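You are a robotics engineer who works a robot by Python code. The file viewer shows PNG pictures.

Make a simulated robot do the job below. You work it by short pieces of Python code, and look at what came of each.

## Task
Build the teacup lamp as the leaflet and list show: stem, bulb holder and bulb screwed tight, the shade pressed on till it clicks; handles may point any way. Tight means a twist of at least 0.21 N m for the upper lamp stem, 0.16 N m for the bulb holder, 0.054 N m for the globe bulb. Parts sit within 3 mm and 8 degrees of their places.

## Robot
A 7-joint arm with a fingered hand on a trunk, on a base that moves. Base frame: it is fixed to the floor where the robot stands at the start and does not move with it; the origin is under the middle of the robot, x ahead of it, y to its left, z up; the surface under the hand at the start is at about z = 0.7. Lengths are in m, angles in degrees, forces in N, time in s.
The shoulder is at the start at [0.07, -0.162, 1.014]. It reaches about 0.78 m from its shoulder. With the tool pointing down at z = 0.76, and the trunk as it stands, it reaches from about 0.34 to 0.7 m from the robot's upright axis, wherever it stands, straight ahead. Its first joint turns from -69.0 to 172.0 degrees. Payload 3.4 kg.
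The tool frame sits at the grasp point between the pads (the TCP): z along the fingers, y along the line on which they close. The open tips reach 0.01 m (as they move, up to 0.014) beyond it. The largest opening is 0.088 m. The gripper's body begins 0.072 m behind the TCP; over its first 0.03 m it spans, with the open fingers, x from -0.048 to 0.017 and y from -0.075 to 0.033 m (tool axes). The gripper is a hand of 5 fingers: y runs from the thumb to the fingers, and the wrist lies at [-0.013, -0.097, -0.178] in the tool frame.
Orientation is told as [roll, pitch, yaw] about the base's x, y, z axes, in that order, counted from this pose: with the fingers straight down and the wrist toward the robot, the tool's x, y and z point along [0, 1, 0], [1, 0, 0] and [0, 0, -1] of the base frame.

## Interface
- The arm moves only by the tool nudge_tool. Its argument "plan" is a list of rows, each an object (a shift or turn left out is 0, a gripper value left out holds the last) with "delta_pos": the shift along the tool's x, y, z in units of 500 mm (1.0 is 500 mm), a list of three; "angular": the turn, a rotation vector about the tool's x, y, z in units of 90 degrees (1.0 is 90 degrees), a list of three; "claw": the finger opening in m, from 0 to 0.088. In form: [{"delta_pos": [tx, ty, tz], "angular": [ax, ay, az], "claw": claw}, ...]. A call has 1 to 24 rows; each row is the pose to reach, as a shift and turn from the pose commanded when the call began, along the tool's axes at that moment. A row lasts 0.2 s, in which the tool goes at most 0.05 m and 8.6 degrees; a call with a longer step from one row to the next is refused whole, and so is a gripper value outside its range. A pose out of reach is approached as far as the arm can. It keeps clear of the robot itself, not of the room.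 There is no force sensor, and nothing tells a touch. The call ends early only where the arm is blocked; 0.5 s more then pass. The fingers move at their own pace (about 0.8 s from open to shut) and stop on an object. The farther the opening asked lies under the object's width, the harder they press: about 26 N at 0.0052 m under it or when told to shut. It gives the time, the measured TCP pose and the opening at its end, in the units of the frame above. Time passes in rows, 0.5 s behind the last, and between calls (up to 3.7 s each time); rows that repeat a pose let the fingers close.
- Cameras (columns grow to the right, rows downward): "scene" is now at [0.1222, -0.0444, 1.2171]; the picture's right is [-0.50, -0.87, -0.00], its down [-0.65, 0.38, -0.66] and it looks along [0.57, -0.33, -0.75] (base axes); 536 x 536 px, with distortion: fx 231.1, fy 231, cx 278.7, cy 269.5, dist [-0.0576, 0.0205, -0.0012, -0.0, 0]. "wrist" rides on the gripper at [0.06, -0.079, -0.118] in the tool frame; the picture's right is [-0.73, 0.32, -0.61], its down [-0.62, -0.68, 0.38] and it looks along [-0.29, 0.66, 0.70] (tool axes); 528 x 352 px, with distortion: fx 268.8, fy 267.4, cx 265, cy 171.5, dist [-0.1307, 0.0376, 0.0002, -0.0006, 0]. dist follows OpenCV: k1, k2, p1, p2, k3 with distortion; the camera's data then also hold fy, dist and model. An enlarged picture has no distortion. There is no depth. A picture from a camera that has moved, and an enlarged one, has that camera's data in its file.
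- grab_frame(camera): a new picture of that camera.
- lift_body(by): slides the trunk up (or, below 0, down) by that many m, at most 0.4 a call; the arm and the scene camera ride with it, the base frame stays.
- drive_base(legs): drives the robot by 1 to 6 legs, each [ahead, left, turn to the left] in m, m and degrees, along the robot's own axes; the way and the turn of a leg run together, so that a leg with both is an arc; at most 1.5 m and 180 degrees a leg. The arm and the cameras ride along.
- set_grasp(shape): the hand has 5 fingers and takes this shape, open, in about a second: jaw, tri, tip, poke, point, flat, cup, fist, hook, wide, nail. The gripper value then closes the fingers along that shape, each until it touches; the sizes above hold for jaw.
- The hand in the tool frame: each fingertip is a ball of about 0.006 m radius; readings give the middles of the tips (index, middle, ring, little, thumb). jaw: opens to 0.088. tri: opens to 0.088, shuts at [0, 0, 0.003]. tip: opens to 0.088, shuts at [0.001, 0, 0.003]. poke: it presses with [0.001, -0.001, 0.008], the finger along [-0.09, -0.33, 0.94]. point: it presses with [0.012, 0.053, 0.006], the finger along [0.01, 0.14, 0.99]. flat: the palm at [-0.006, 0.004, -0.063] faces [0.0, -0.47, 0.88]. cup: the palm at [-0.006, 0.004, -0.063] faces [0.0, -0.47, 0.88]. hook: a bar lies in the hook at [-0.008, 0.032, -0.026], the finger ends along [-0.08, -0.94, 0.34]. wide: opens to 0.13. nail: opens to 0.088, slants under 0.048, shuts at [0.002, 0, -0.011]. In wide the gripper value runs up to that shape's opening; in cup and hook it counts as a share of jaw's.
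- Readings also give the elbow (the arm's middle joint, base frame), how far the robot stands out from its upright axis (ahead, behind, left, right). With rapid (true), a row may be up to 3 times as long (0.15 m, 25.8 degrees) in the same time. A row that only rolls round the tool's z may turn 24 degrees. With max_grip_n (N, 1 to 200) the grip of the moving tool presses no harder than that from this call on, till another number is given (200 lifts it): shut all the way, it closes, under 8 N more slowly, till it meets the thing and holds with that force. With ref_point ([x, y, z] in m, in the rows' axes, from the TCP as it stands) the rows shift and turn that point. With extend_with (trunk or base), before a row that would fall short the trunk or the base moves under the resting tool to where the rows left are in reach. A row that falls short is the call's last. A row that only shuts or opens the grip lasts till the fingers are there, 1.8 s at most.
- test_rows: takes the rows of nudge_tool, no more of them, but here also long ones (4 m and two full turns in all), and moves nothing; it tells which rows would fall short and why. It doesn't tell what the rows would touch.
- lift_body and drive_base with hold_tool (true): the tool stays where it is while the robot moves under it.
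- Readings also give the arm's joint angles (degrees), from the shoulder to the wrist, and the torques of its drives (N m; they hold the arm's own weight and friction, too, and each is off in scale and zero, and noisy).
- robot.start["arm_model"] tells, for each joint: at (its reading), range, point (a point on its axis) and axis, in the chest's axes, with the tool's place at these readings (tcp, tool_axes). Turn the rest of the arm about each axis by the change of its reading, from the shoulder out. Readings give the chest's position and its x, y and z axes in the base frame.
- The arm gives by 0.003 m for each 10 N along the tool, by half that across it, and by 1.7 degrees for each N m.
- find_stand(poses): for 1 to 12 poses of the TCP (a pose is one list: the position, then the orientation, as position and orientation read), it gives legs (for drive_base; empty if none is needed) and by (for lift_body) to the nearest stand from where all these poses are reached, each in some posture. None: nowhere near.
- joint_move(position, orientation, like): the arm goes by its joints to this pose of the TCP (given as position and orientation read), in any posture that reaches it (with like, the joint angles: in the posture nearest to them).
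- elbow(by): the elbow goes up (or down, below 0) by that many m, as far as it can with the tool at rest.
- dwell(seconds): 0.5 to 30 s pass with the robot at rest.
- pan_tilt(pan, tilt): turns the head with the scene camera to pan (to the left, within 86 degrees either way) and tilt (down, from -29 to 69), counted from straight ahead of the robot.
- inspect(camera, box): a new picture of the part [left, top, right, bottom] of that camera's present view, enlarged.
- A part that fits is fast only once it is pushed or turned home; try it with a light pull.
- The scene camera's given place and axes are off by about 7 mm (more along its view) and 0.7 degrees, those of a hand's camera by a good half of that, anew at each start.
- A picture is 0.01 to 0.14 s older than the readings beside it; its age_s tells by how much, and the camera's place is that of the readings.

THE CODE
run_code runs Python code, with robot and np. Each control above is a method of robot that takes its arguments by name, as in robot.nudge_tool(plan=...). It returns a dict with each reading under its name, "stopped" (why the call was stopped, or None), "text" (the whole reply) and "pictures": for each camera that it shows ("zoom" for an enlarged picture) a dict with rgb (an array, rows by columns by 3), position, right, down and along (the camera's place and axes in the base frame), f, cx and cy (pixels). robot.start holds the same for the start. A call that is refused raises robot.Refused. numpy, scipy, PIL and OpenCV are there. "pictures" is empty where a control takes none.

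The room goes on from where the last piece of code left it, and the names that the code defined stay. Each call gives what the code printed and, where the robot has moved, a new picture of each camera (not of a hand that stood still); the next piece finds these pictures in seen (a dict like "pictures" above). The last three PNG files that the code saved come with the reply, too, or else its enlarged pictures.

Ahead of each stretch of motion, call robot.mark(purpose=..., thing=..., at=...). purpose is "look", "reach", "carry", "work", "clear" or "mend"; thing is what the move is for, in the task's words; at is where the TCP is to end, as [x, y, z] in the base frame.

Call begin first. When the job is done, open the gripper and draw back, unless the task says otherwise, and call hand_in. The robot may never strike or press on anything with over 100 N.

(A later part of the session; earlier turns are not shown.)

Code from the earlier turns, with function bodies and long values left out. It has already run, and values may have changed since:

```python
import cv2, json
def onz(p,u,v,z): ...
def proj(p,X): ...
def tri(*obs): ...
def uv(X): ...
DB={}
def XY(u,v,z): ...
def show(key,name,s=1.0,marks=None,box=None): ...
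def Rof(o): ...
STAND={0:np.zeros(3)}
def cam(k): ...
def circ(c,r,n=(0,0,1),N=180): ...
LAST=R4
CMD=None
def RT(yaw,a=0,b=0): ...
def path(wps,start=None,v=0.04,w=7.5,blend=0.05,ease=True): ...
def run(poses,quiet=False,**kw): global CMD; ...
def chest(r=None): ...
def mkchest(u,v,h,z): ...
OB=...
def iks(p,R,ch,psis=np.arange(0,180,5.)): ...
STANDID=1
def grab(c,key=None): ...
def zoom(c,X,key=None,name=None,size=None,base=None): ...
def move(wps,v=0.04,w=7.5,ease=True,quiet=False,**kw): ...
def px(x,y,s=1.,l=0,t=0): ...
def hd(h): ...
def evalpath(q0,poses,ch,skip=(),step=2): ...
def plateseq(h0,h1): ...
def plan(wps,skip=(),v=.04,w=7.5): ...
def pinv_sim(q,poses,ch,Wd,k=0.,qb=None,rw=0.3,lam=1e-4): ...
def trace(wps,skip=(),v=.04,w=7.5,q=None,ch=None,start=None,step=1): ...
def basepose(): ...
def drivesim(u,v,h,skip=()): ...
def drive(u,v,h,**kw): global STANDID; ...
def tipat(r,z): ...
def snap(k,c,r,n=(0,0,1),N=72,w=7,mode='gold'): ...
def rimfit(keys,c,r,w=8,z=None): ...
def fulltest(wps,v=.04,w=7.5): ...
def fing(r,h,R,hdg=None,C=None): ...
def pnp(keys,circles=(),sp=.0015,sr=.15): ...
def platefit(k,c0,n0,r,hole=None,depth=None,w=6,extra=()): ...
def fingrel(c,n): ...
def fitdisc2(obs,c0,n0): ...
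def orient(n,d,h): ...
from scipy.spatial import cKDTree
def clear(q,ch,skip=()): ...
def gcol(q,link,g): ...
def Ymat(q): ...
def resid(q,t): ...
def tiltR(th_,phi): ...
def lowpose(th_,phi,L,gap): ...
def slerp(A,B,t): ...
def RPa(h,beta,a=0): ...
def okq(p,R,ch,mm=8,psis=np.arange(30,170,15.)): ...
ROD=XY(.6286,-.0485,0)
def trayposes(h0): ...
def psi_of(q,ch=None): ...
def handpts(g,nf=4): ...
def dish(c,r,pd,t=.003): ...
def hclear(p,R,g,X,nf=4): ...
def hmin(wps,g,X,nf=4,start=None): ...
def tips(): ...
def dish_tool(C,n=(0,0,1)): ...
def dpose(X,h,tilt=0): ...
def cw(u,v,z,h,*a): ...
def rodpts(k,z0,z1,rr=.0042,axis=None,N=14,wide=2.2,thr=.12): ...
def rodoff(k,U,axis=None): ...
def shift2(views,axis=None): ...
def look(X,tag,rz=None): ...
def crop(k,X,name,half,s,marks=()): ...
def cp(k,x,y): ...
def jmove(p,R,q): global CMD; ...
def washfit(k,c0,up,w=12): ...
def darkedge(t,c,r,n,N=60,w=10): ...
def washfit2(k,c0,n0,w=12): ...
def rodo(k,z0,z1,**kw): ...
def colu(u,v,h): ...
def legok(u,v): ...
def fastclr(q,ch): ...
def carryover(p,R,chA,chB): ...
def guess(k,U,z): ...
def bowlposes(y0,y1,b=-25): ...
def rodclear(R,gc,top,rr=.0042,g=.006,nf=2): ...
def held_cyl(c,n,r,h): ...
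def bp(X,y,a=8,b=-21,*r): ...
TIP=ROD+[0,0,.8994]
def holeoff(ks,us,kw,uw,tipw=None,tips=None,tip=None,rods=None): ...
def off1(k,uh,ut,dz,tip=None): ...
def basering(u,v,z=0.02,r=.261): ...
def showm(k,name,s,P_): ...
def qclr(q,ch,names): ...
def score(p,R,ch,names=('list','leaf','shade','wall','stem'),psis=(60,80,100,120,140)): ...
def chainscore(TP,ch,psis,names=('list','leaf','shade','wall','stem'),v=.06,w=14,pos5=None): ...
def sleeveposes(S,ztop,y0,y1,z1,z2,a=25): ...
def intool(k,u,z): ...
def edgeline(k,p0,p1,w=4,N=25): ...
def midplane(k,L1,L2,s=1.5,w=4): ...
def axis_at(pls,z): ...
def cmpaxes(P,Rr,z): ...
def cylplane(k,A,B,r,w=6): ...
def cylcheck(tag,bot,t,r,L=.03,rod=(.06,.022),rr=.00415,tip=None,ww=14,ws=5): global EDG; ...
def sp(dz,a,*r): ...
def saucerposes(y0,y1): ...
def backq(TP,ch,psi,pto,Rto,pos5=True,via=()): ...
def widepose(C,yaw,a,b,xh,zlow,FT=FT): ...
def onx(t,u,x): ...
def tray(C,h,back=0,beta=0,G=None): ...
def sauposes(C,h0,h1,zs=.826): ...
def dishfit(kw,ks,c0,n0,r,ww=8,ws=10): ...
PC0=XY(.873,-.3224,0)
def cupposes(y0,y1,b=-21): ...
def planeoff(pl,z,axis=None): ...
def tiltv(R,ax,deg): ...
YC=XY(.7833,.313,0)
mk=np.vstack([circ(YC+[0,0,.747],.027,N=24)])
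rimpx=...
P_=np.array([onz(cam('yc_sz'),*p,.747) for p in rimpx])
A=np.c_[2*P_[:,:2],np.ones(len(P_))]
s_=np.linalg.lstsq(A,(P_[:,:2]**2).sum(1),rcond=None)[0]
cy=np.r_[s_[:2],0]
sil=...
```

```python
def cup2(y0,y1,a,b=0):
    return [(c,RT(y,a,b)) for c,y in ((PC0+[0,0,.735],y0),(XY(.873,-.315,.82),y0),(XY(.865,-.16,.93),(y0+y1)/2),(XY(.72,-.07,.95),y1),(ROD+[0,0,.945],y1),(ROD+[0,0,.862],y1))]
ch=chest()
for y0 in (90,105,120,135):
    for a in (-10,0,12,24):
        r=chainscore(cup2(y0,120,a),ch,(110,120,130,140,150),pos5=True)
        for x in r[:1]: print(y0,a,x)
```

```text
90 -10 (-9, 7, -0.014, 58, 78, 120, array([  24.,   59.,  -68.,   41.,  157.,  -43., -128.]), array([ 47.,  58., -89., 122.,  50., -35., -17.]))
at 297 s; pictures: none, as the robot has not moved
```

```python
for b in (0,-8,-16,-22):
    for y0 in (90,110,130,150,170):
        o=[]
        for a in (-15,0,15):
            s=[(round(min(qclr(q,ch,('leaf','wall')),m/600),3),int(psi)) for psi,q,m in iks(PC0+[0,0,.737],RT(y0,a,b),ch,(110,120,130,140,150)) if q[1]<90 and q[4]>0]
            o.append(max(s) if s else None)
        print(b,y0,[(float(x[0]),x[1]) if x else None for x in o])
```

```text
0 90 [(-0.01, 150), None, None]
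0 110 [(-0.005, 150), None, None]
0 130 [None, None, None]
0 150 [None, None, None]
0 170 [None, None, None]
-8 90 [(-0.001, 150), (0.019, 150), None]
-8 110 [(0.014, 150), None, None]
-8 130 [(0.009, 130), None, None]
-8 150 [None, None, None]
-8 170 [None, None, None]
-16 90 [(0.007, 150), (0.022, 130), None]
-16 110 [(0.007, 130), (0.026, 130), None]
-16 130 [(0.017, 130), (0.023, 130), None]
-16 150 [(0.014, 110), (0.016, 140), None]
-16 170 [None, (0.008, 110), None]
-22 90 [(0.007, 140), (0.03, 140), None]
-22 110 [(0.011, 140), (0.031, 140), None]
-22 130 [(0.019, 140), (0.036, 140), None]
-22 150 [(0.02, 130), (0.035, 140), None]
-22 170 [None, (0.028, 120), (0.023, 150)]
at 297 s; pictures: none, as the robot has not moved
```

```python
def cup2(y0,y1,a,b=0,a1=None):
    a1=a if a1 is None else a1
    return [(c,RT(y,aa,b)) for c,y,aa in ((PC0+[0,0,.736],y0,a),(XY(.873,-.315,.82),y0,a),(XY(.865,-.16,.935),(y0+y1)/2,a),(XY(.72,-.07,.955),y1,a),(ROD+[0,0,.945],y1,a),(ROD+[0,0,.863],y1,a))]
q_now=np.array(LAST['joint angles']);print(psi_of(q_now))
for y0 in (90,100,110,120):
    for a in (-8,-4,0,4):
        Rg=RT(y0,a,-11);gp=PC0+[0,0,.736]
        Q,mg,w,e=evalpath(q_now,path([(XY(.875,-.30,.90),slerp(CMD[1],Rg,.6)),(gp+[0,0,.07],Rg),(gp,Rg)]),ch,skip=('pcup',))
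        print(y0,a,mg,w,e,Q[-1].round(),psi_of(Q[-1]))
```

```text
97.5
90 -8 2 (0.009, 'leaf', 'fore') 0.0001 [  44.   62. -102.   51.  162.  -30. -119.] 137.5
90 -4 2 (0.015, 'leaf', 'cam') 0.0002 [  45.   59. -104.   45.  162.  -37. -115.] 137.5
90 0 2 (0.018, 'leaf', 'fore') 0.0002 [  45.   56. -104.   37.  162.  -44. -113.] 137.5
90 4 1 (0.016, 'leaf', 'fore') 0.0002 [  44.   50. -104.   25.  163.  -54. -112.] 137.5
100 -8 1 (0.014, 'leaf', 'fore') 0.0002 [  45.   59. -104.   46.  163.  -38. -128.] 137.5
100 -4 3 (0.018, 'leaf', 'fore') 0.0001 [  45.   56. -105.   39.  161.  -44. -124.] 137.5
100 0 3 (0.019, 'leaf', 'fore') 0.0001 [  45.   52. -105.   29.  161.  -52. -121.] 137.5
100 4 3 (0.009, 'leaf', 'fore') 0.0025 [  43.   43. -104.   10.  161.  -65. -121.] 135.0
110 -8 2 (0.018, 'leaf', 'fore') 0.0001 [  45.   57. -105.   39.  162.  -46. -136.] 137.5
110 -4 4 (0.02, 'leaf', 'fore') 0.0001 [  45.   53. -105.   32.  160.  -52. -132.] 137.5
110 0 4 (0.013, 'leaf', 'fore') 0.0002 [  44.   45. -104.   15.  160.  -63. -131.] 137.5
110 4 7 (0.015, 'leaf', 'fore') 0.0069 [  45.   44. -105.   13.  157.  -66. -127.] 137.5
120 -8 4 (0.019, 'leaf', 'fore') 0.0002 [  45.   53. -106.   32.  160.  -53. -144.] 137.5
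120 -4 6 (0.017, 'leaf', 'fore') 0.0001 [  45.   48. -105.   21.  158.  -61. -141.] 137.5
120 0 7 (0.012, 'leaf', 'fore') 0.0043 [  44.   43. -105.   10.  157.  -68. -139.] 135.0
120 4 10 (0.007, 'wall', 'fore') 0.0104 [  46.   43. -105.   13.  154.  -69. -134.] 137.5
at 297 s; pictures: none, as the robot has not moved
```

```python
res=[]
for zc in (1.263,1.24,1.22):
    c_=mkchest(.2994,-.1799,37,zc)
    for b in (-11,-14):
        for y0 in (100,110,120,130):
            for a in (-8,-4,0):
                for psi,q,m in iks(gp,RT(y0,a,b),c_,(120,125,130,135,140,145,150)):
                    if q[1]<90 and q[4]>0:
                        c=qclr(q,c_,('leaf','wall'));res.append((round(min(m,600*c,q[3]-15),1),zc,b,y0,a,int(psi),round(c,3),q.round()))
res.sort(key=lambda x:-x[0])
for zc in (1.263,1.24,1.22):
  for b in (-11,-14):
    for x in [r for r in res if r[1]==zc and r[2]==b][:2]: print(x)
```

```text
(np.float64(12.4), 1.263, -11, 100, -8, 150, np.float64(0.021), array([  52.,   57., -121.,   44.,    0.,   38.,   44.]))
(np.float64(10.0), 1.263, -11, 110, -4, 130, np.float64(0.017), array([  42.,   52.,  -94.,   29.,  151.,  -55., -130.]))
(np.float64(13.0), 1.263, -14, 120, -4, 130, np.float64(0.022), array([  44.,   52.,  -97.,   30.,  146.,  -56., -135.]))
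(np.float64(12.9), 1.263, -14, 130, -8, 135, np.float64(0.022), array([  45.,   52., -103.,   31.,  151.,  -55., -148.]))
(np.float64(14.2), 1.24, -11, 110, 0, 130, np.float64(0.024), array([  46.,   56.,  -98.,   34.,  148.,  -57., -123.]))
(np.float64(14.0), 1.24, -11, 120, -4, 130, np.float64(0.023), array([  46.,   56.,  -98.,   36.,  147.,  -57., -134.]))
(np.float64(16.1), 1.24, -14, 130, -4, 130, np.float64(0.027), array([  49.,   56., -101.,   38.,  142.,  -57., -138.]))
(np.float64(16.1), 1.24, -14, 130, -4, 135, np.float64(0.027), array([  51.,   56., -108.,   38.,  147.,  -56., -140.]))
(np.float64(15.3), 1.22, -11, 110, 0, 130, np.float64(0.025), array([  50.,   61., -101.,   43.,  146.,  -54., -120.]))
(np.float64(15.0), 1.22, -11, 120, -4, 130, np.float64(0.025), array([  51.,   61., -101.,   45.,  145.,  -55., -130.]))
(np.float64(16.6), 1.22, -14, 120, -4, 135, np.float64(0.029), array([  56.,   62., -111.,   50.,  147.,  -49., -128.]))
(np.float64(16.4), 1.22, -14, 130, -8, 135, np.float64(0.027), array([  56.,   63., -111.,   50.,  147.,  -50., -140.]))
at 297 s; pictures: none, as the robot has not moved
```

```python
Rg=RT(118,-4,-13);gp=PC0+[0,0,.736]
wp=[(XY(.872,-.30,.90),slerp(CMD[1],Rg,.65),.076),(gp+[0,0,.05],Rg,.076)]
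Q,mg,w,e=evalpath(q_now,path(wp+[(gp,Rg)]),ch,skip=('pcup',));print(mg,w,e,Q[-1].round());print(fulltest(wp+[(gp,Rg)]))
if w[0]>.015 and fulltest(wp+[(gp,Rg)]).startswith('every'):
    robot.mark(purpose='reach',thing='pink cup',at=[float(x) for x in gp])
    move(wp)
    grab('wrist','pc2_w');zoom('wrist',PC0+[0,0,.74],'pc2_wz',base=DB['pc2_w'],size=170)
    show('pc2_wz','a.png',1.5,marks=proj(cam('pc2_wz'),circ(PC0+[0,0,.747],.027,N=24)));print(LAST['fingertips'],psi_of(np.array(LAST['joint angles'])))
```

```text
9 (0.023, 'leaf', 'fore') 0.0002 [  47.   52. -106.   31.  155.  -54. -136.]
every row is in reach
t 298.9 stop None pos [ 0.7178 -0.5907  0.7838] uv [ 0.8727 -0.3203  0.7838] ori [-4.1, 12.9, 98.6] grip 0.0775 tri
  q [57.3, 63.8, -110.7, 53.4, 146.3, -47.4, -124.7] tq [7.57, 7.08, 1.89, -0.96, 0.19, -0.11, 0.02] elbow uv [ 0.7152 -0.4022  1.1639] base [0.2226, -0.2691, 17.7] chest z 1.2641
  meas-cmd mm [ 0.4  2.1 -2.2] deg [ 0.11 -0.08 -0.08]
[[0.0065, 0.0437, 0.0031], [-0.0069, 0.0437, 0.0038], [-0.0209, -0.0057, -0.0461], [-0.0308, -0.0063, -0.0514], [0.0003, -0.0444, 0.0029]] 132.5
at 299 s; pictures: scene, wrist, a.png
```

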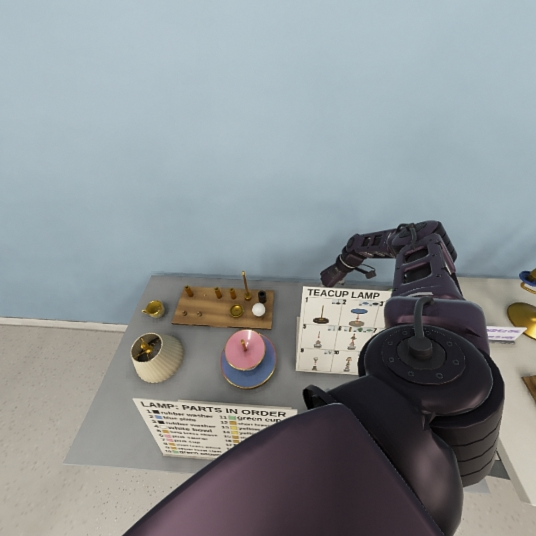

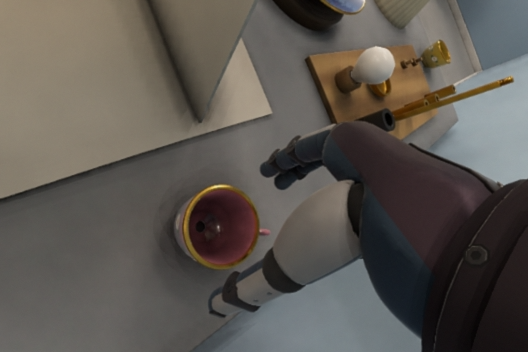

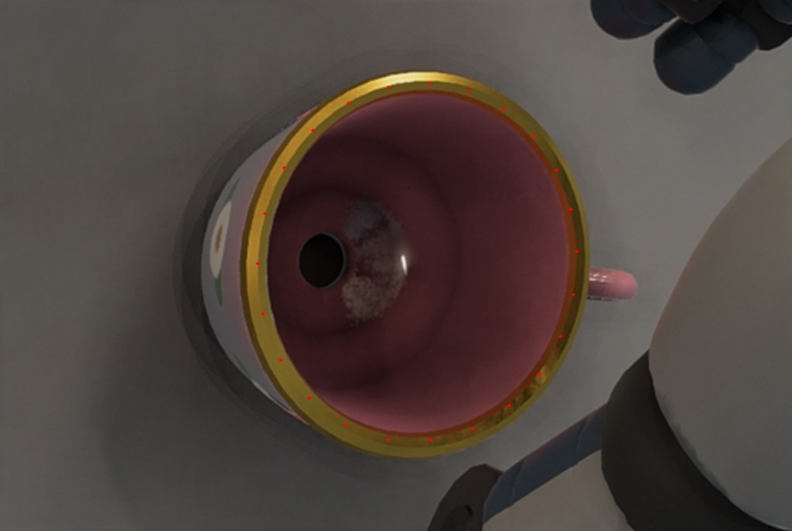

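```python
CUPP=[(0,.015),(.0045,.018),(.0085,.0208),(.0125,.0236),(.0165,.0244),(.0245,.0256),(.0365,.0272),(.0445,.028)]
def cuppts(c,N=120):
    """c: rim centre"""
    o=[circ(c+[0,0,h-.0475],np.interp(h,*zip(*CUPP)),N=N) for h in np.arange(0,.0455,.001)]
    for t in np.radians(np.arange(-90,181,30)): o.append(circ(c+[0,0,-.0005+.0017*np.sin(t)],.0274+.0017*np.cos(t),N=N))
    return np.vstack(o)
def touch(p,R,X):
    T=cKDTree(X);o=[]
    for side in (0,1):
        for g in np.arange(.085,0,-.0005):
            H=handpts(g,2);H=H[:36] if side==0 else H[36:];d=T.query(p+H[:,:3]@R.T)[0]-H[:,3]
            if d.min()<0: o.append((round(g,4),H[d.argmin()].round(3)));break
    return o
Xc=cuppts(PC0+[0,0,.747])
for dy in (0,-.002,-.004): print(dy,touch(PC0+[0,0,.732]+dy*hd(118),Rg,Xc))
```

```text
0 [(np.float64(0.0525), array([0.006, 0.032, 0.003, 0.006])), (np.float64(0.065), array([ 0.   , -0.038, -0.008,  0.007]))]
-0.002 [(np.float64(0.0565), array([0.006, 0.034, 0.003, 0.006])), (np.float64(0.0605), array([ 0.   , -0.036, -0.008,  0.007]))]
-0.004 [(np.float64(0.0605), array([0.006, 0.036, 0.003, 0.006])), (np.float64(0.0555), array([ 0.   , -0.034, -0.008,  0.007]))]
at 299 s; pictures: none, as the robot has not moved
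```

```python
gp=PC0+[0,0,.733]-.003*hd(118)
move([(gp-XY(0,.001,0),Rg,.076)],v=.025)
grab('wrist','pc3_w');show('pc3_w','a.png',2)
```

```text
t 301.0 stop None pos [ 0.7188 -0.5961  0.7353] uv [ 0.8754 -0.325   0.7353] ori [-4.1, 13.0, 98.6] grip 0.0775 tri
  q [40.8, 52.5, -87.8, 30.5, 139.7, -56.0, -131.9] tq [7.82, 8.9, 1.36, -1.03, 0.2, -0.17, 0.03] elbow uv [ 0.7012 -0.364   1.1047] base [0.2226, -0.2691, 17.7] chest z 1.2639
  meas-cmd mm [1.3 0.6 2.3] deg [ 0.01 -0.1  -0.08]
at 301 s; pictures: scene, wrist, a.png
```

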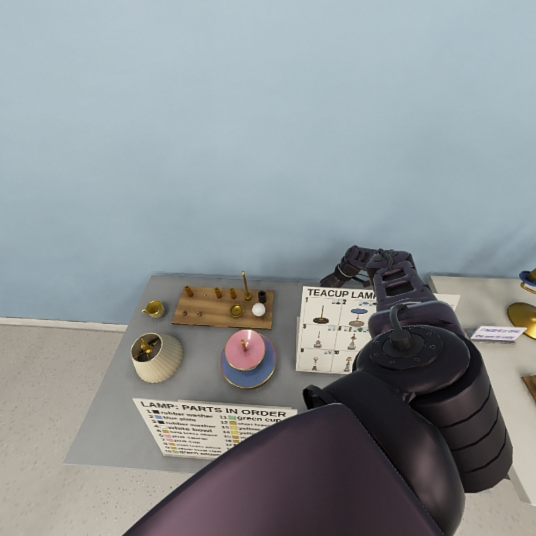

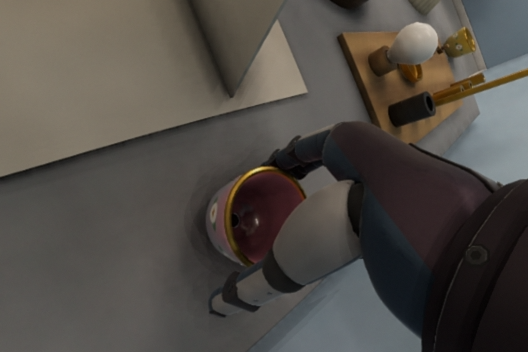

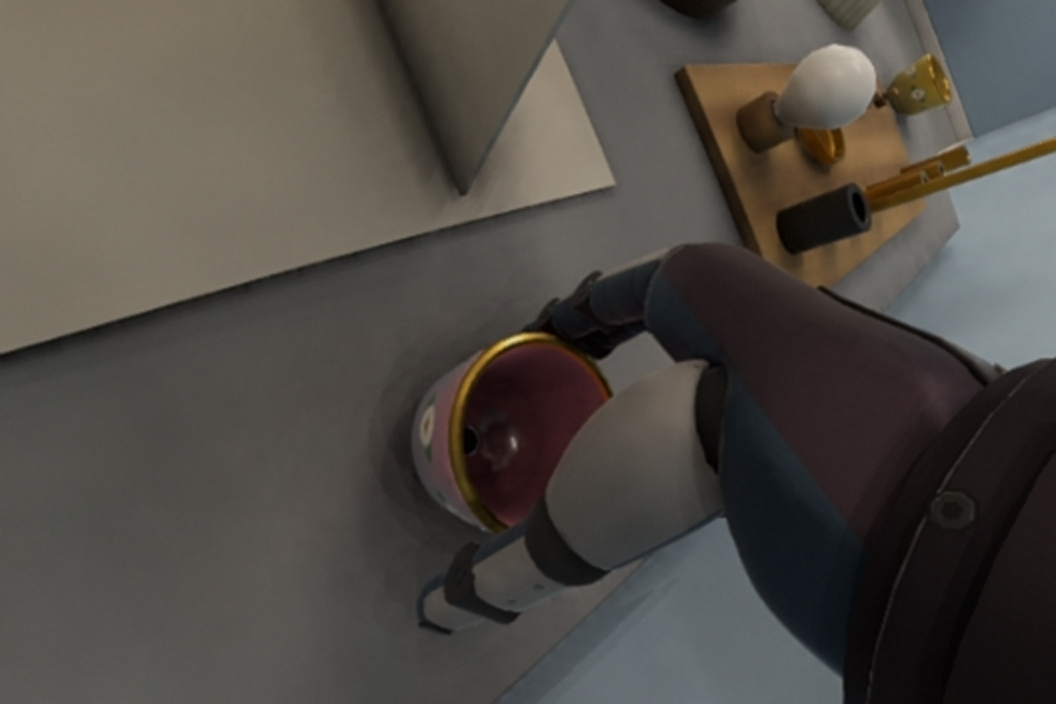

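```python
p_=CMD[0]+XY(-.0005,0,-.0025)
run([(p_,Rg,.076),(p_,Rg,.076),(p_,Rg,0.0),(p_,Rg,0.0)],max_grip_n=6)
print(LAST['fingertips'])
grab('wrist','pc4_w');zoom('wrist',PC0+[0,0,.735],'pc4_wz',base=DB['pc4_w'],size=220)
show('pc4_wz','a.png',1.5,marks=proj(cam('pc4_wz'),circ(PC0+[0,0,.747],.0274,N=24)))
```

```text
t 303.7 stop None pos [ 0.718  -0.5957  0.7326] uv [ 0.8745 -0.3249  0.7326] ori [-4.1, 12.9, 98.6] grip 0.0513 tri
  q [40.4, 51.6, -87.5, 29.1, 139.9, -56.4, -132.5] tq [7.29, 8.42, 1.31, -1.21, 0.26, -0.17, -0.03] elbow uv [ 0.6981 -0.3608  1.1015] base [0.2226, -0.2691, 17.7] chest z 1.2639
  meas-cmd mm [1.  0.9 2.1] deg [ 0.11 -0.08 -0.08]
[[0.0071, 0.0289, 0.0048], [-0.0067, 0.0288, 0.0038], [-0.0213, -0.0056, -0.051], [-0.0298, -0.0068, -0.0557], [0.0001, -0.0325, 0.0031]]
at 304 s; pictures: scene, wrist, a.png
```

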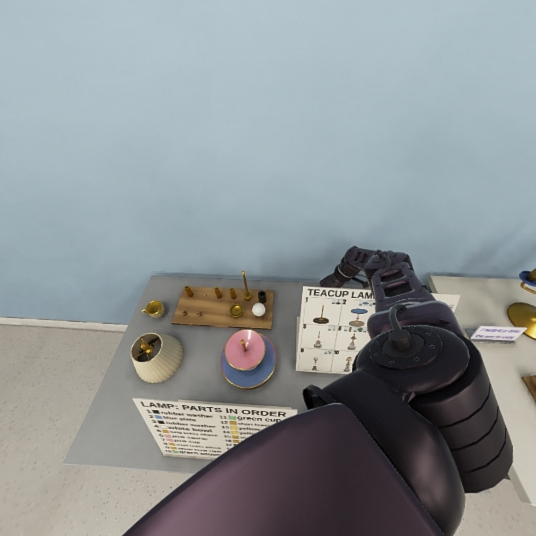

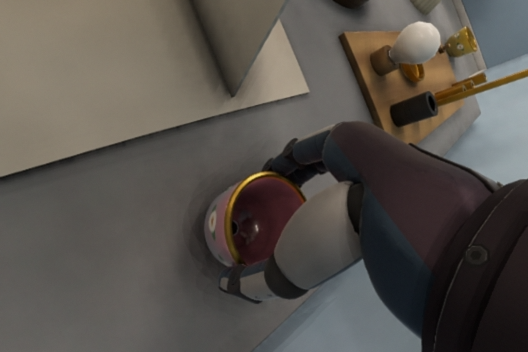

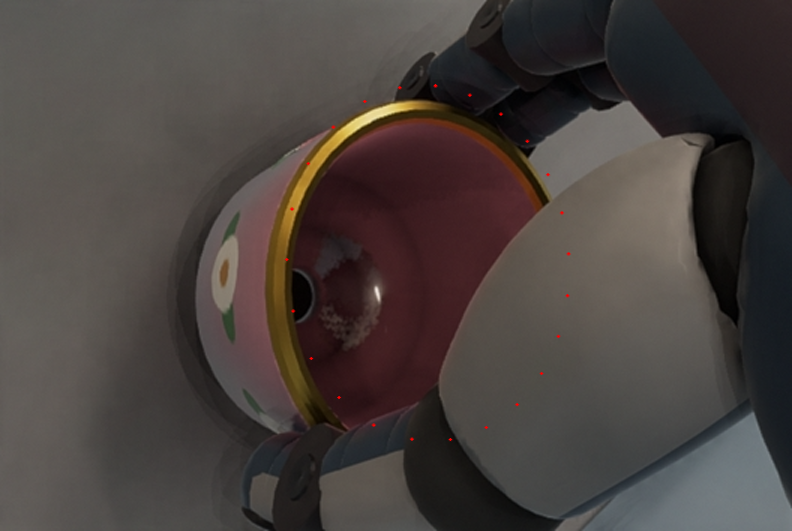

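```python
OB.pop('pcup',None)
ct,nt=dish_tool(PC0+[0,0,.747]-.004*hd(118));HELD=held_cyl(ct,nt,.03,.048)
def cupat(C,R): return C-R@ct
R1=RT(122,-4,-13)
wp=[(CMD[0]+[0,0,.07],Rg),(cupat(XY(.865,-.16,.945),Rg),Rg),(cupat(XY(.72,-.07,.965),R1),R1),(cupat(ROD+[0,0,.957],R1),R1)]
print(evalpath(LAST['joint angles'],path(wp+[(cupat(ROD+[0,0,.876],R1),R1)]),chest(),skip=('lamp','psau'))[1:])
Q=trace(wp,step=2)
robot.mark(purpose='carry',thing='pink cup',at=[float(x) for x in cupat(ROD+[0,0,.876],R1)])
move(wp[:1],v=.025)
grab('wrist','pc5_w');zoom('wrist',CMD[0],'pc5_wz',base=DB['pc5_w'],size=220);show('pc5_wz','a.png',1.5);print(LAST['fingertips'])
```

```text
(17, (0.023, 'leaf', 'fore'), np.float64(0.0001))
[ 0.874 -0.325  0.769] [  45.   61.  -90.   46.  136.  -53. -124.] [(0.034, 'wall', 'fore'), (0.045, 'leaf', 'fore')]
[ 0.872 -0.289  0.83 ] [  55.   69.  -94.   66.  125.  -50. -107.] [(0.035, 'wall', 'fore'), (0.048, 'leaf', 'cam')]
[ 0.868 -0.227  0.878] [ 65.  70. -96.  78. 115. -52. -89.] [(0.038, 'wall', 'fore'), (0.058, 'leaf', 'cam')]
[ 0.859 -0.167  0.922] [ 73.  67. -96.  85. 108. -55. -74.] [(0.048, 'wall', 'fore'), (0.077, 'leaf', 'held')]
[ 0.805 -0.122  0.939] [ 76.  66. -98. 100.  99. -53. -57.] [(0.059, 'leaf', 'held'), (0.1, 'wall', 'fore')]
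[ 0.739 -0.082  0.947] [  78.   62. -100.  113.   88.  -52.  -38.] [(0.084, 'leaf', 'tips'), (0.087, 'lamp', 'tips')]
[ 0.666 -0.056  0.946] [  76.   57. -101.  125.   74.  -52.  -17.] [(0.021, 'lamp', 'held'), (0.076, 'psau', 'held')]
[ 0.628 -0.048  0.943] [  74.   53. -101.  130.   65.  -54.   -6.] [(0.015, 'lamp', 'held'), (0.079, 'psau', 'held')]
t 305.2 stop None pos [ 0.7194 -0.5962  0.802 ] uv [ 0.876  -0.3249  0.802 ] ori [-4.1, 13.0, 98.6] grip 0.0505 tri
  q [47.8, 67.7, -89.7, 57.3, 130.2, -51.8, -116.6] tq [7.01, 8.64, 3.14, -0.73, 0.33, -0.24, 0.0] elbow uv [ 0.7042 -0.423   1.1677] base [0.2226, -0.2691, 17.7] chest z 1.2639
  meas-cmd mm [2.4 0.4 1.5] deg [ 0.01 -0.1  -0.08]
[[0.0078, 0.0293, 0.0029], [-0.0067, 0.0288, 0.0038], [-0.0219, -0.0048, -0.0553], [-0.0312, -0.0042, -0.0588], [0.0001, -0.0325, 0.0031]]
at 305 s; pictures: scene, wrist, a.png
```

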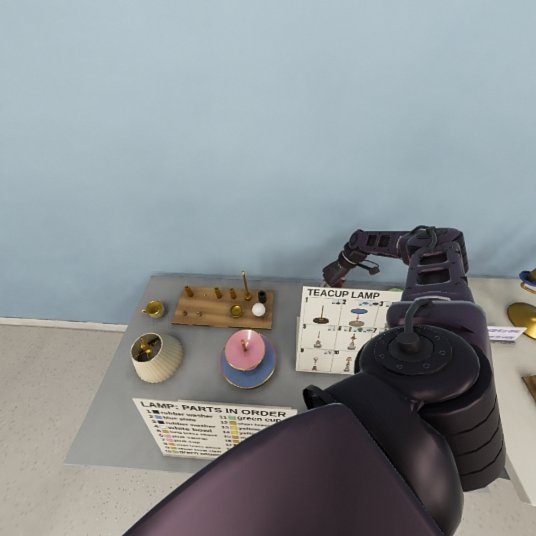

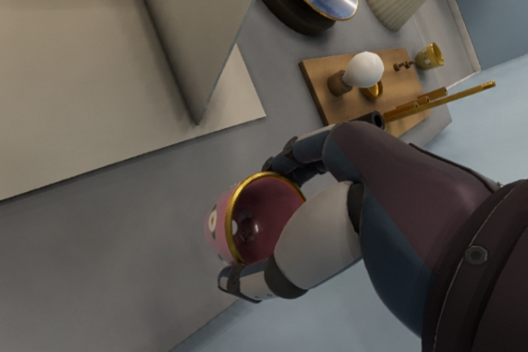

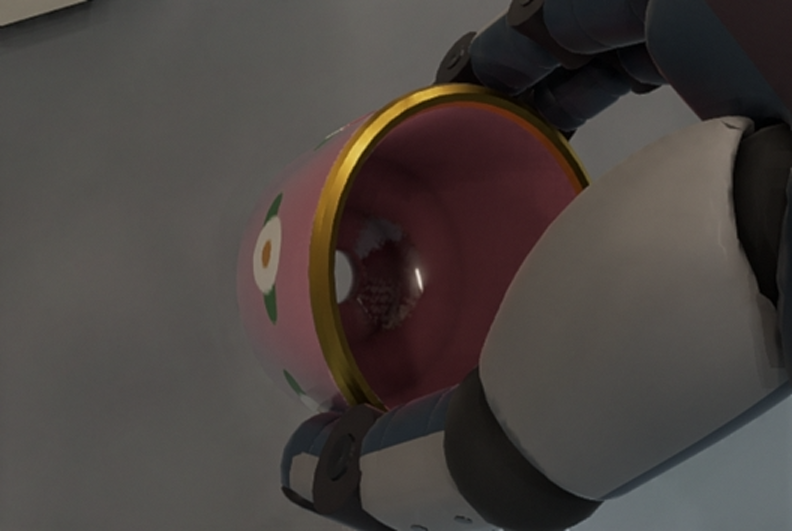

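```python
move(wp[1:])
look(TIP+[0,0,.02],'pc6',rz=.87)
zoom('wrist',CMD[0],'pc6_wz',base=DB['pc6_w'],size=220)
print(LAST['fingertips'])
show('pc6_wz','a.png',1.5,marks=proj(cam('pc6_wz'),np.array([TIP,TIP-[0,0,.07]])));show('pc6_sz','b.png',1.5,marks=proj(cam('pc6_sz'),np.array([TIP,TIP-[0,0,.07]])))
```

```text
t 309.1 stop None pos [ 0.5767 -0.2508  0.9409] uv [ 0.6272 -0.0461  0.9409] ori [-3.7, 12.9, 102.5] grip 0.0497 tri
  q [74.3, 52.3, -101.1, 130.1, 65.4, -54.5, -4.7] tq [8.27, 2.0, 3.86, 1.58, 0.02, 0.4, -0.01] elbow uv [ 0.7529 -0.3268  1.1967] base [0.2226, -0.2691, 17.7] chest z 1.2617
  meas-cmd mm [-0.5  1.7 -1.7] deg [ 0.03  0.31 -0.27]
[[0.0078, 0.0293, 0.0029], [-0.0067, 0.0288, 0.0038], [-0.0219, -0.0048, -0.0553], [-0.0312, -0.0042, -0.0588], [0.0001, -0.0325, 0.0031]]
at 309 s; pictures: scene, wrist, a.png, b.png
```

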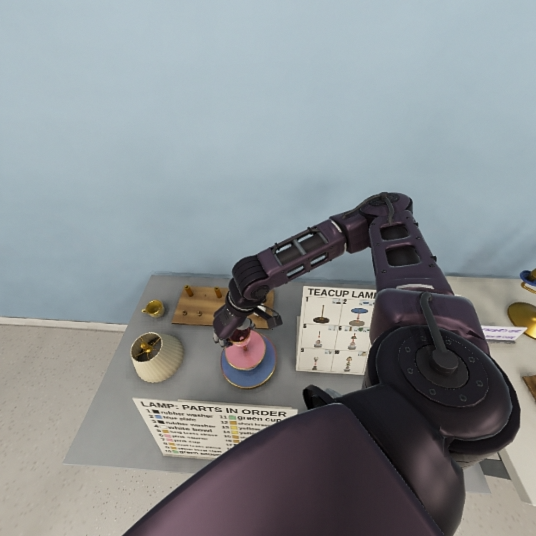

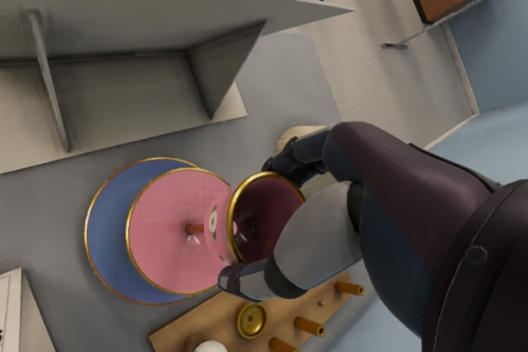

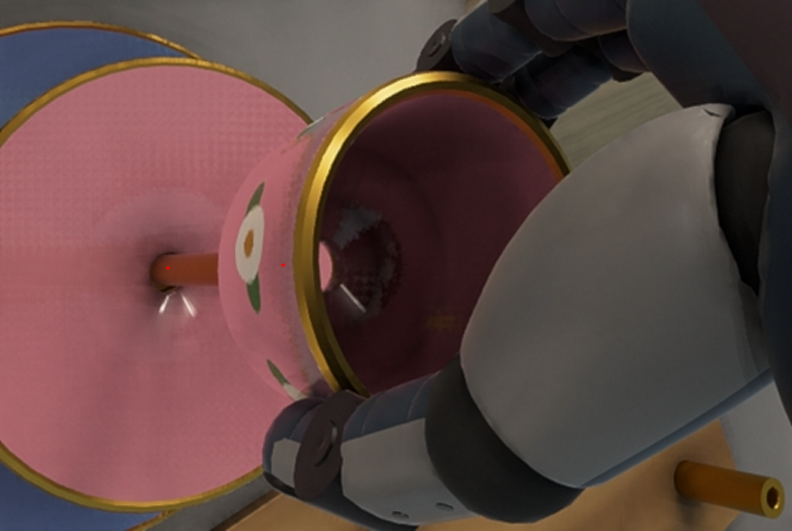

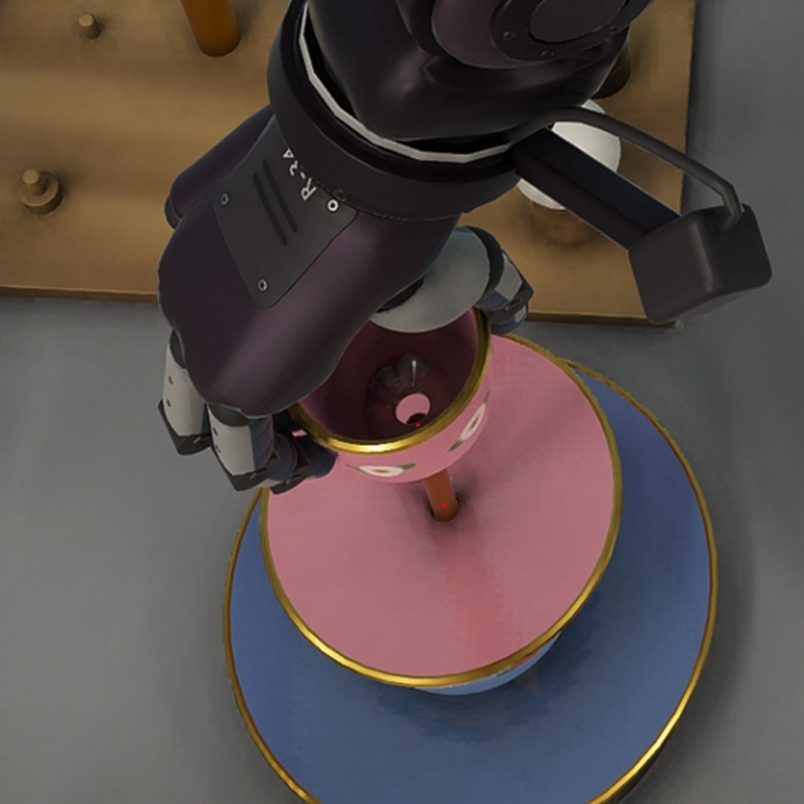

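```python
zoom('wrist',TIP-[0,0,.018],'pc6_wh',base=DB['pc6_w'],size=100)
show('pc6_wh','a.png',2)
crop('pc6_sz',TIP-[0,0,.02],'b.png',60,8)
```

```text
pc6_sz crop (8, 223, 239)
at 309 s; pictures: a.png, b.png
```

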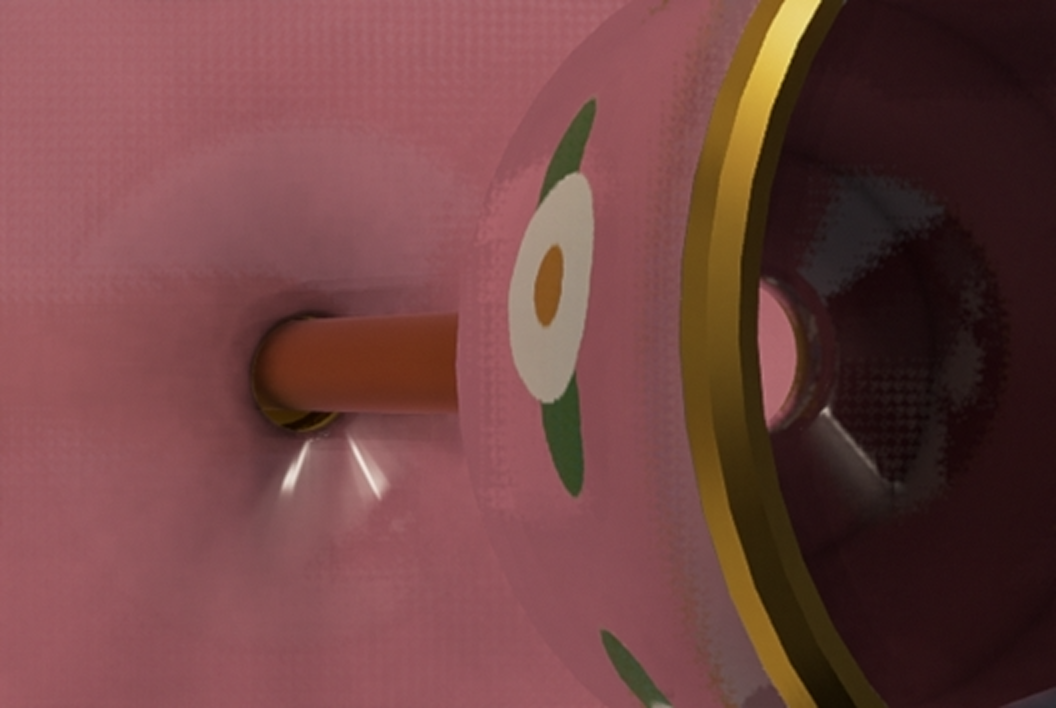

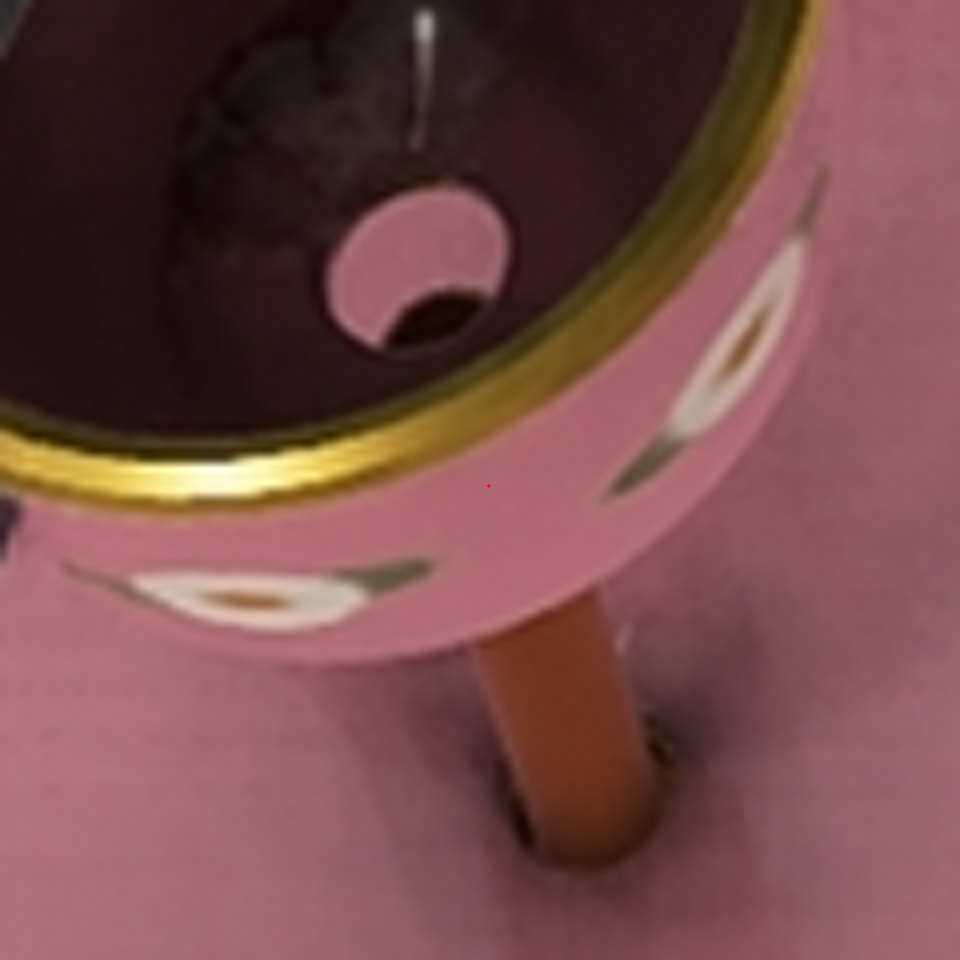

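```python
EDG={}
def rodbias(k,z0,z1,w=8,rr=.00415):
    pl=cylplane(k,ROD+[0,0,z0],ROD+[0,0,z1],rr,w);o=[planeoff(pl,z) for z in (z0,z1)];print('  rod off',np.round(o,2));return float(np.mean(o))
ow=rodbias('pc6_wh',.835,.858,12);os_=rodbias('pc6_sz',.835,.862,4)
uw=px(738,355.5,2);us=cp('pc6_sz',418,270)
sh=shift2([('pc6_wh',uw,ow),('pc6_sz',us,os_)])
print(uv(tri((cam('pc6_wh'),*uw),(cam('pc6_sz'),*us))[0]))
ct,nt=dishfit('pc6_wz','pc6_sz',ct,nt,.0274)
```

```text
pc6_wh width 2.8 mm  rod off [0.79 0.71]
   pc6_sz width 10.6 mm  rod off [-0.19  0.42]
   pc6_wh n [ 0.92 -0.39  0.  ] off -0.12 z 0.9124
   pc6_sz n [ 0.43 -0.9   0.  ] off -0.09 z 0.9116
   shift uv mm [ 0.11 -0.05  0.  ]
[ 0.6292 -0.0482  0.9108]
dish [ 0.6274 -0.0468  0.9553] normal uv [0.074 0.074 0.995] [17, 32] 0.00025 tool [-0.0007 -0.0039 -0.0138] [-0.165 -0.198 -0.966]
at 309 s; pictures: a.png, b.png
```

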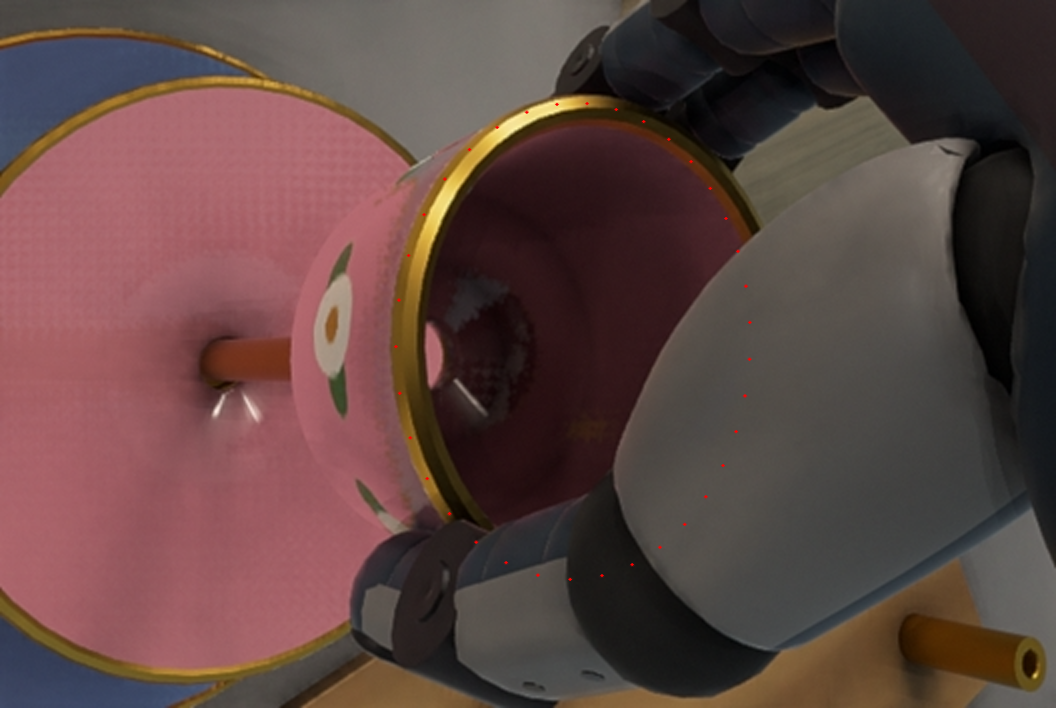

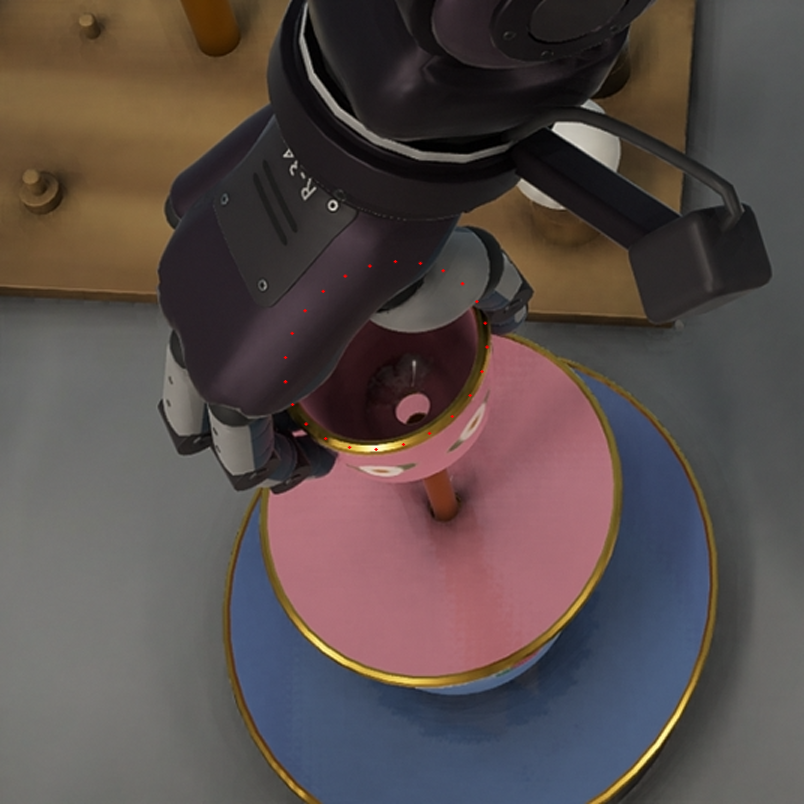

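```python
o1=rodoff('pc6_wh',[px(320,364.5,2),px(455,362.5,2)])[0];o2=rodoff('pc6_sz',[cp('pc6_sz',592,805),cp('pc6_sz',537,618),cp('pc6_sz',447,345)])[0];print(o1.round(3),o2.round(3))
sh=shift2([('pc6_wh',uw,o1[:,1].mean()),('pc6_sz',us,o2[:,1].mean())])
```

```text
[[0.833 0.719]
 [0.864 0.755]] [[ 0.826 -0.052]
 [ 0.858  0.285]
 [ 0.9    0.243]]
   pc6_wh n [ 0.92 -0.39  0.  ] off -0.10 z 0.9124
   pc6_sz n [ 0.43 -0.9   0.  ] off -0.14 z 0.9116
   shift uv mm [ 0.06 -0.12  0.  ]
at 309 s; pictures: none, as the robot has not moved
```

```python
def meas(): return np.array(LAST['position']),Rof(LAST['orientation'])
pm,Rm=meas();HT=Rm.T@(ROD+[0,0,.9095]-sh-pm)   # hole in tool frame
def holenow(): 
    pm,Rm=meas();h=pm+Rm@HT;print('hole - rod uv mm',(uv(h-ROD)[:2]*1000).round(2),'z %.4f'%h[2]);return h
move([(CMD[0]+[0,0,-.008],CMD[1])],v=.01)
holenow()
look(TIP,'pc7');crop('pc7_sz',TIP-[0,0,.02],'b.png',60,8)
```

```text
t 310.1 stop None pos [ 0.5773 -0.2516  0.9335] uv [ 0.628  -0.0467  0.9335] ori [-3.7, 12.9, 102.5] grip 0.0497 tri
  q [73.3, 52.0, -101.4, 129.1, 64.5, -53.9, -5.0] tq [8.19, 1.13, 3.93, 1.9, -0.06, 0.27, 0.04] elbow uv [ 0.75   -0.3275  1.1946] base [0.2226, -0.2691, 17.7] chest z 1.2617
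  meas-cmd mm [ 0.1  0.9 -1.1] deg [ 0.03  0.31 -0.27]
hole - rod uv mm [ 0.77 -0.43] z 0.9021
pc7_sz crop (8, 218, 221)
at 310 s; pictures: scene, wrist, b.png
```

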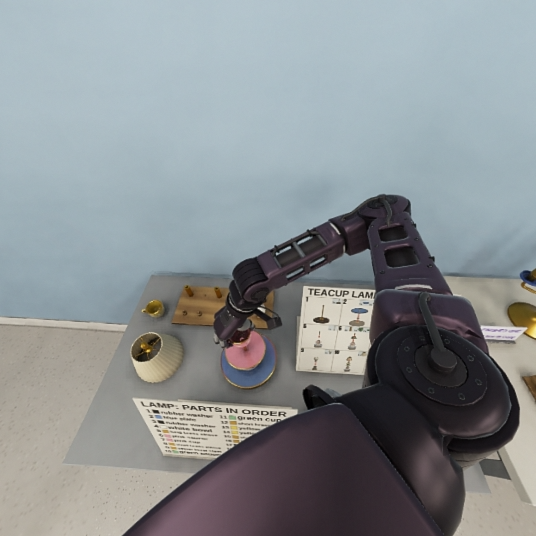

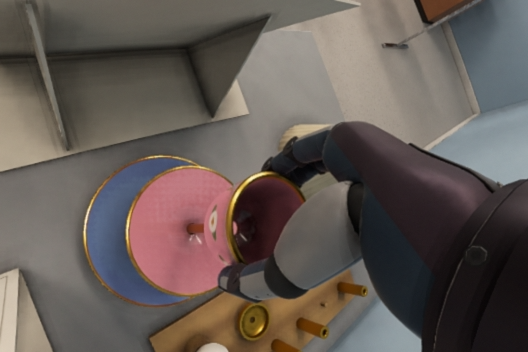

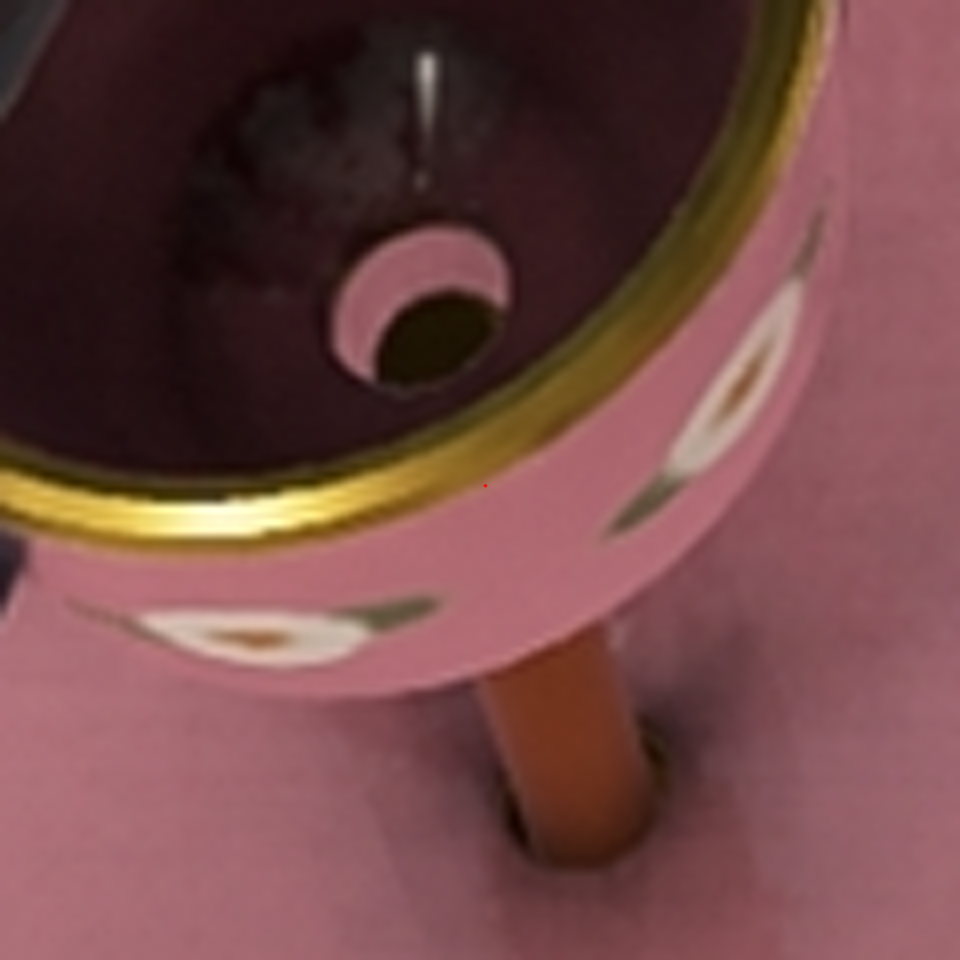

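```python
move([(CMD[0]+XY(-.0009,.0007,-.002),CMD[1]),(CMD[0]+XY(-.0009,.0007,-.013),CMD[1])],v=.006)
holenow()
look(TIP,'pc8');crop('pc8_sz',TIP-[0,0,.02],'b.png',60,8);print(LAST['fingertips'])
```

```text
t 311.6 stop None pos [ 0.5781 -0.2517  0.9218] uv [ 0.6288 -0.0465  0.9218] ori [-3.7, 12.9, 102.5] grip 0.0492 tri
  q [71.7, 51.6, -101.9, 127.6, 63.0, -52.7, -5.6] tq [8.24, 2.25, 3.92, 1.96, -0.08, 0.42, -0.04] elbow uv [ 0.7472 -0.3281  1.189 ] base [0.2226, -0.2691, 17.7] chest z 1.2617
  meas-cmd mm [ 1.6 -0.2  0.2] deg [ 0.03  0.31 -0.27]
hole - rod uv mm [ 1.56 -0.26] z 0.8904
pc8_sz crop (8, 218, 221)
[[0.0078, 0.0293, 0.0029], [-0.0067, 0.0288, 0.0038], [-0.0204, -0.0037, -0.0544], [-0.0312, -0.0042, -0.0588], [-0.0011, -0.0331, 0.0033]]
at 312 s; pictures: scene, wrist, b.png
```

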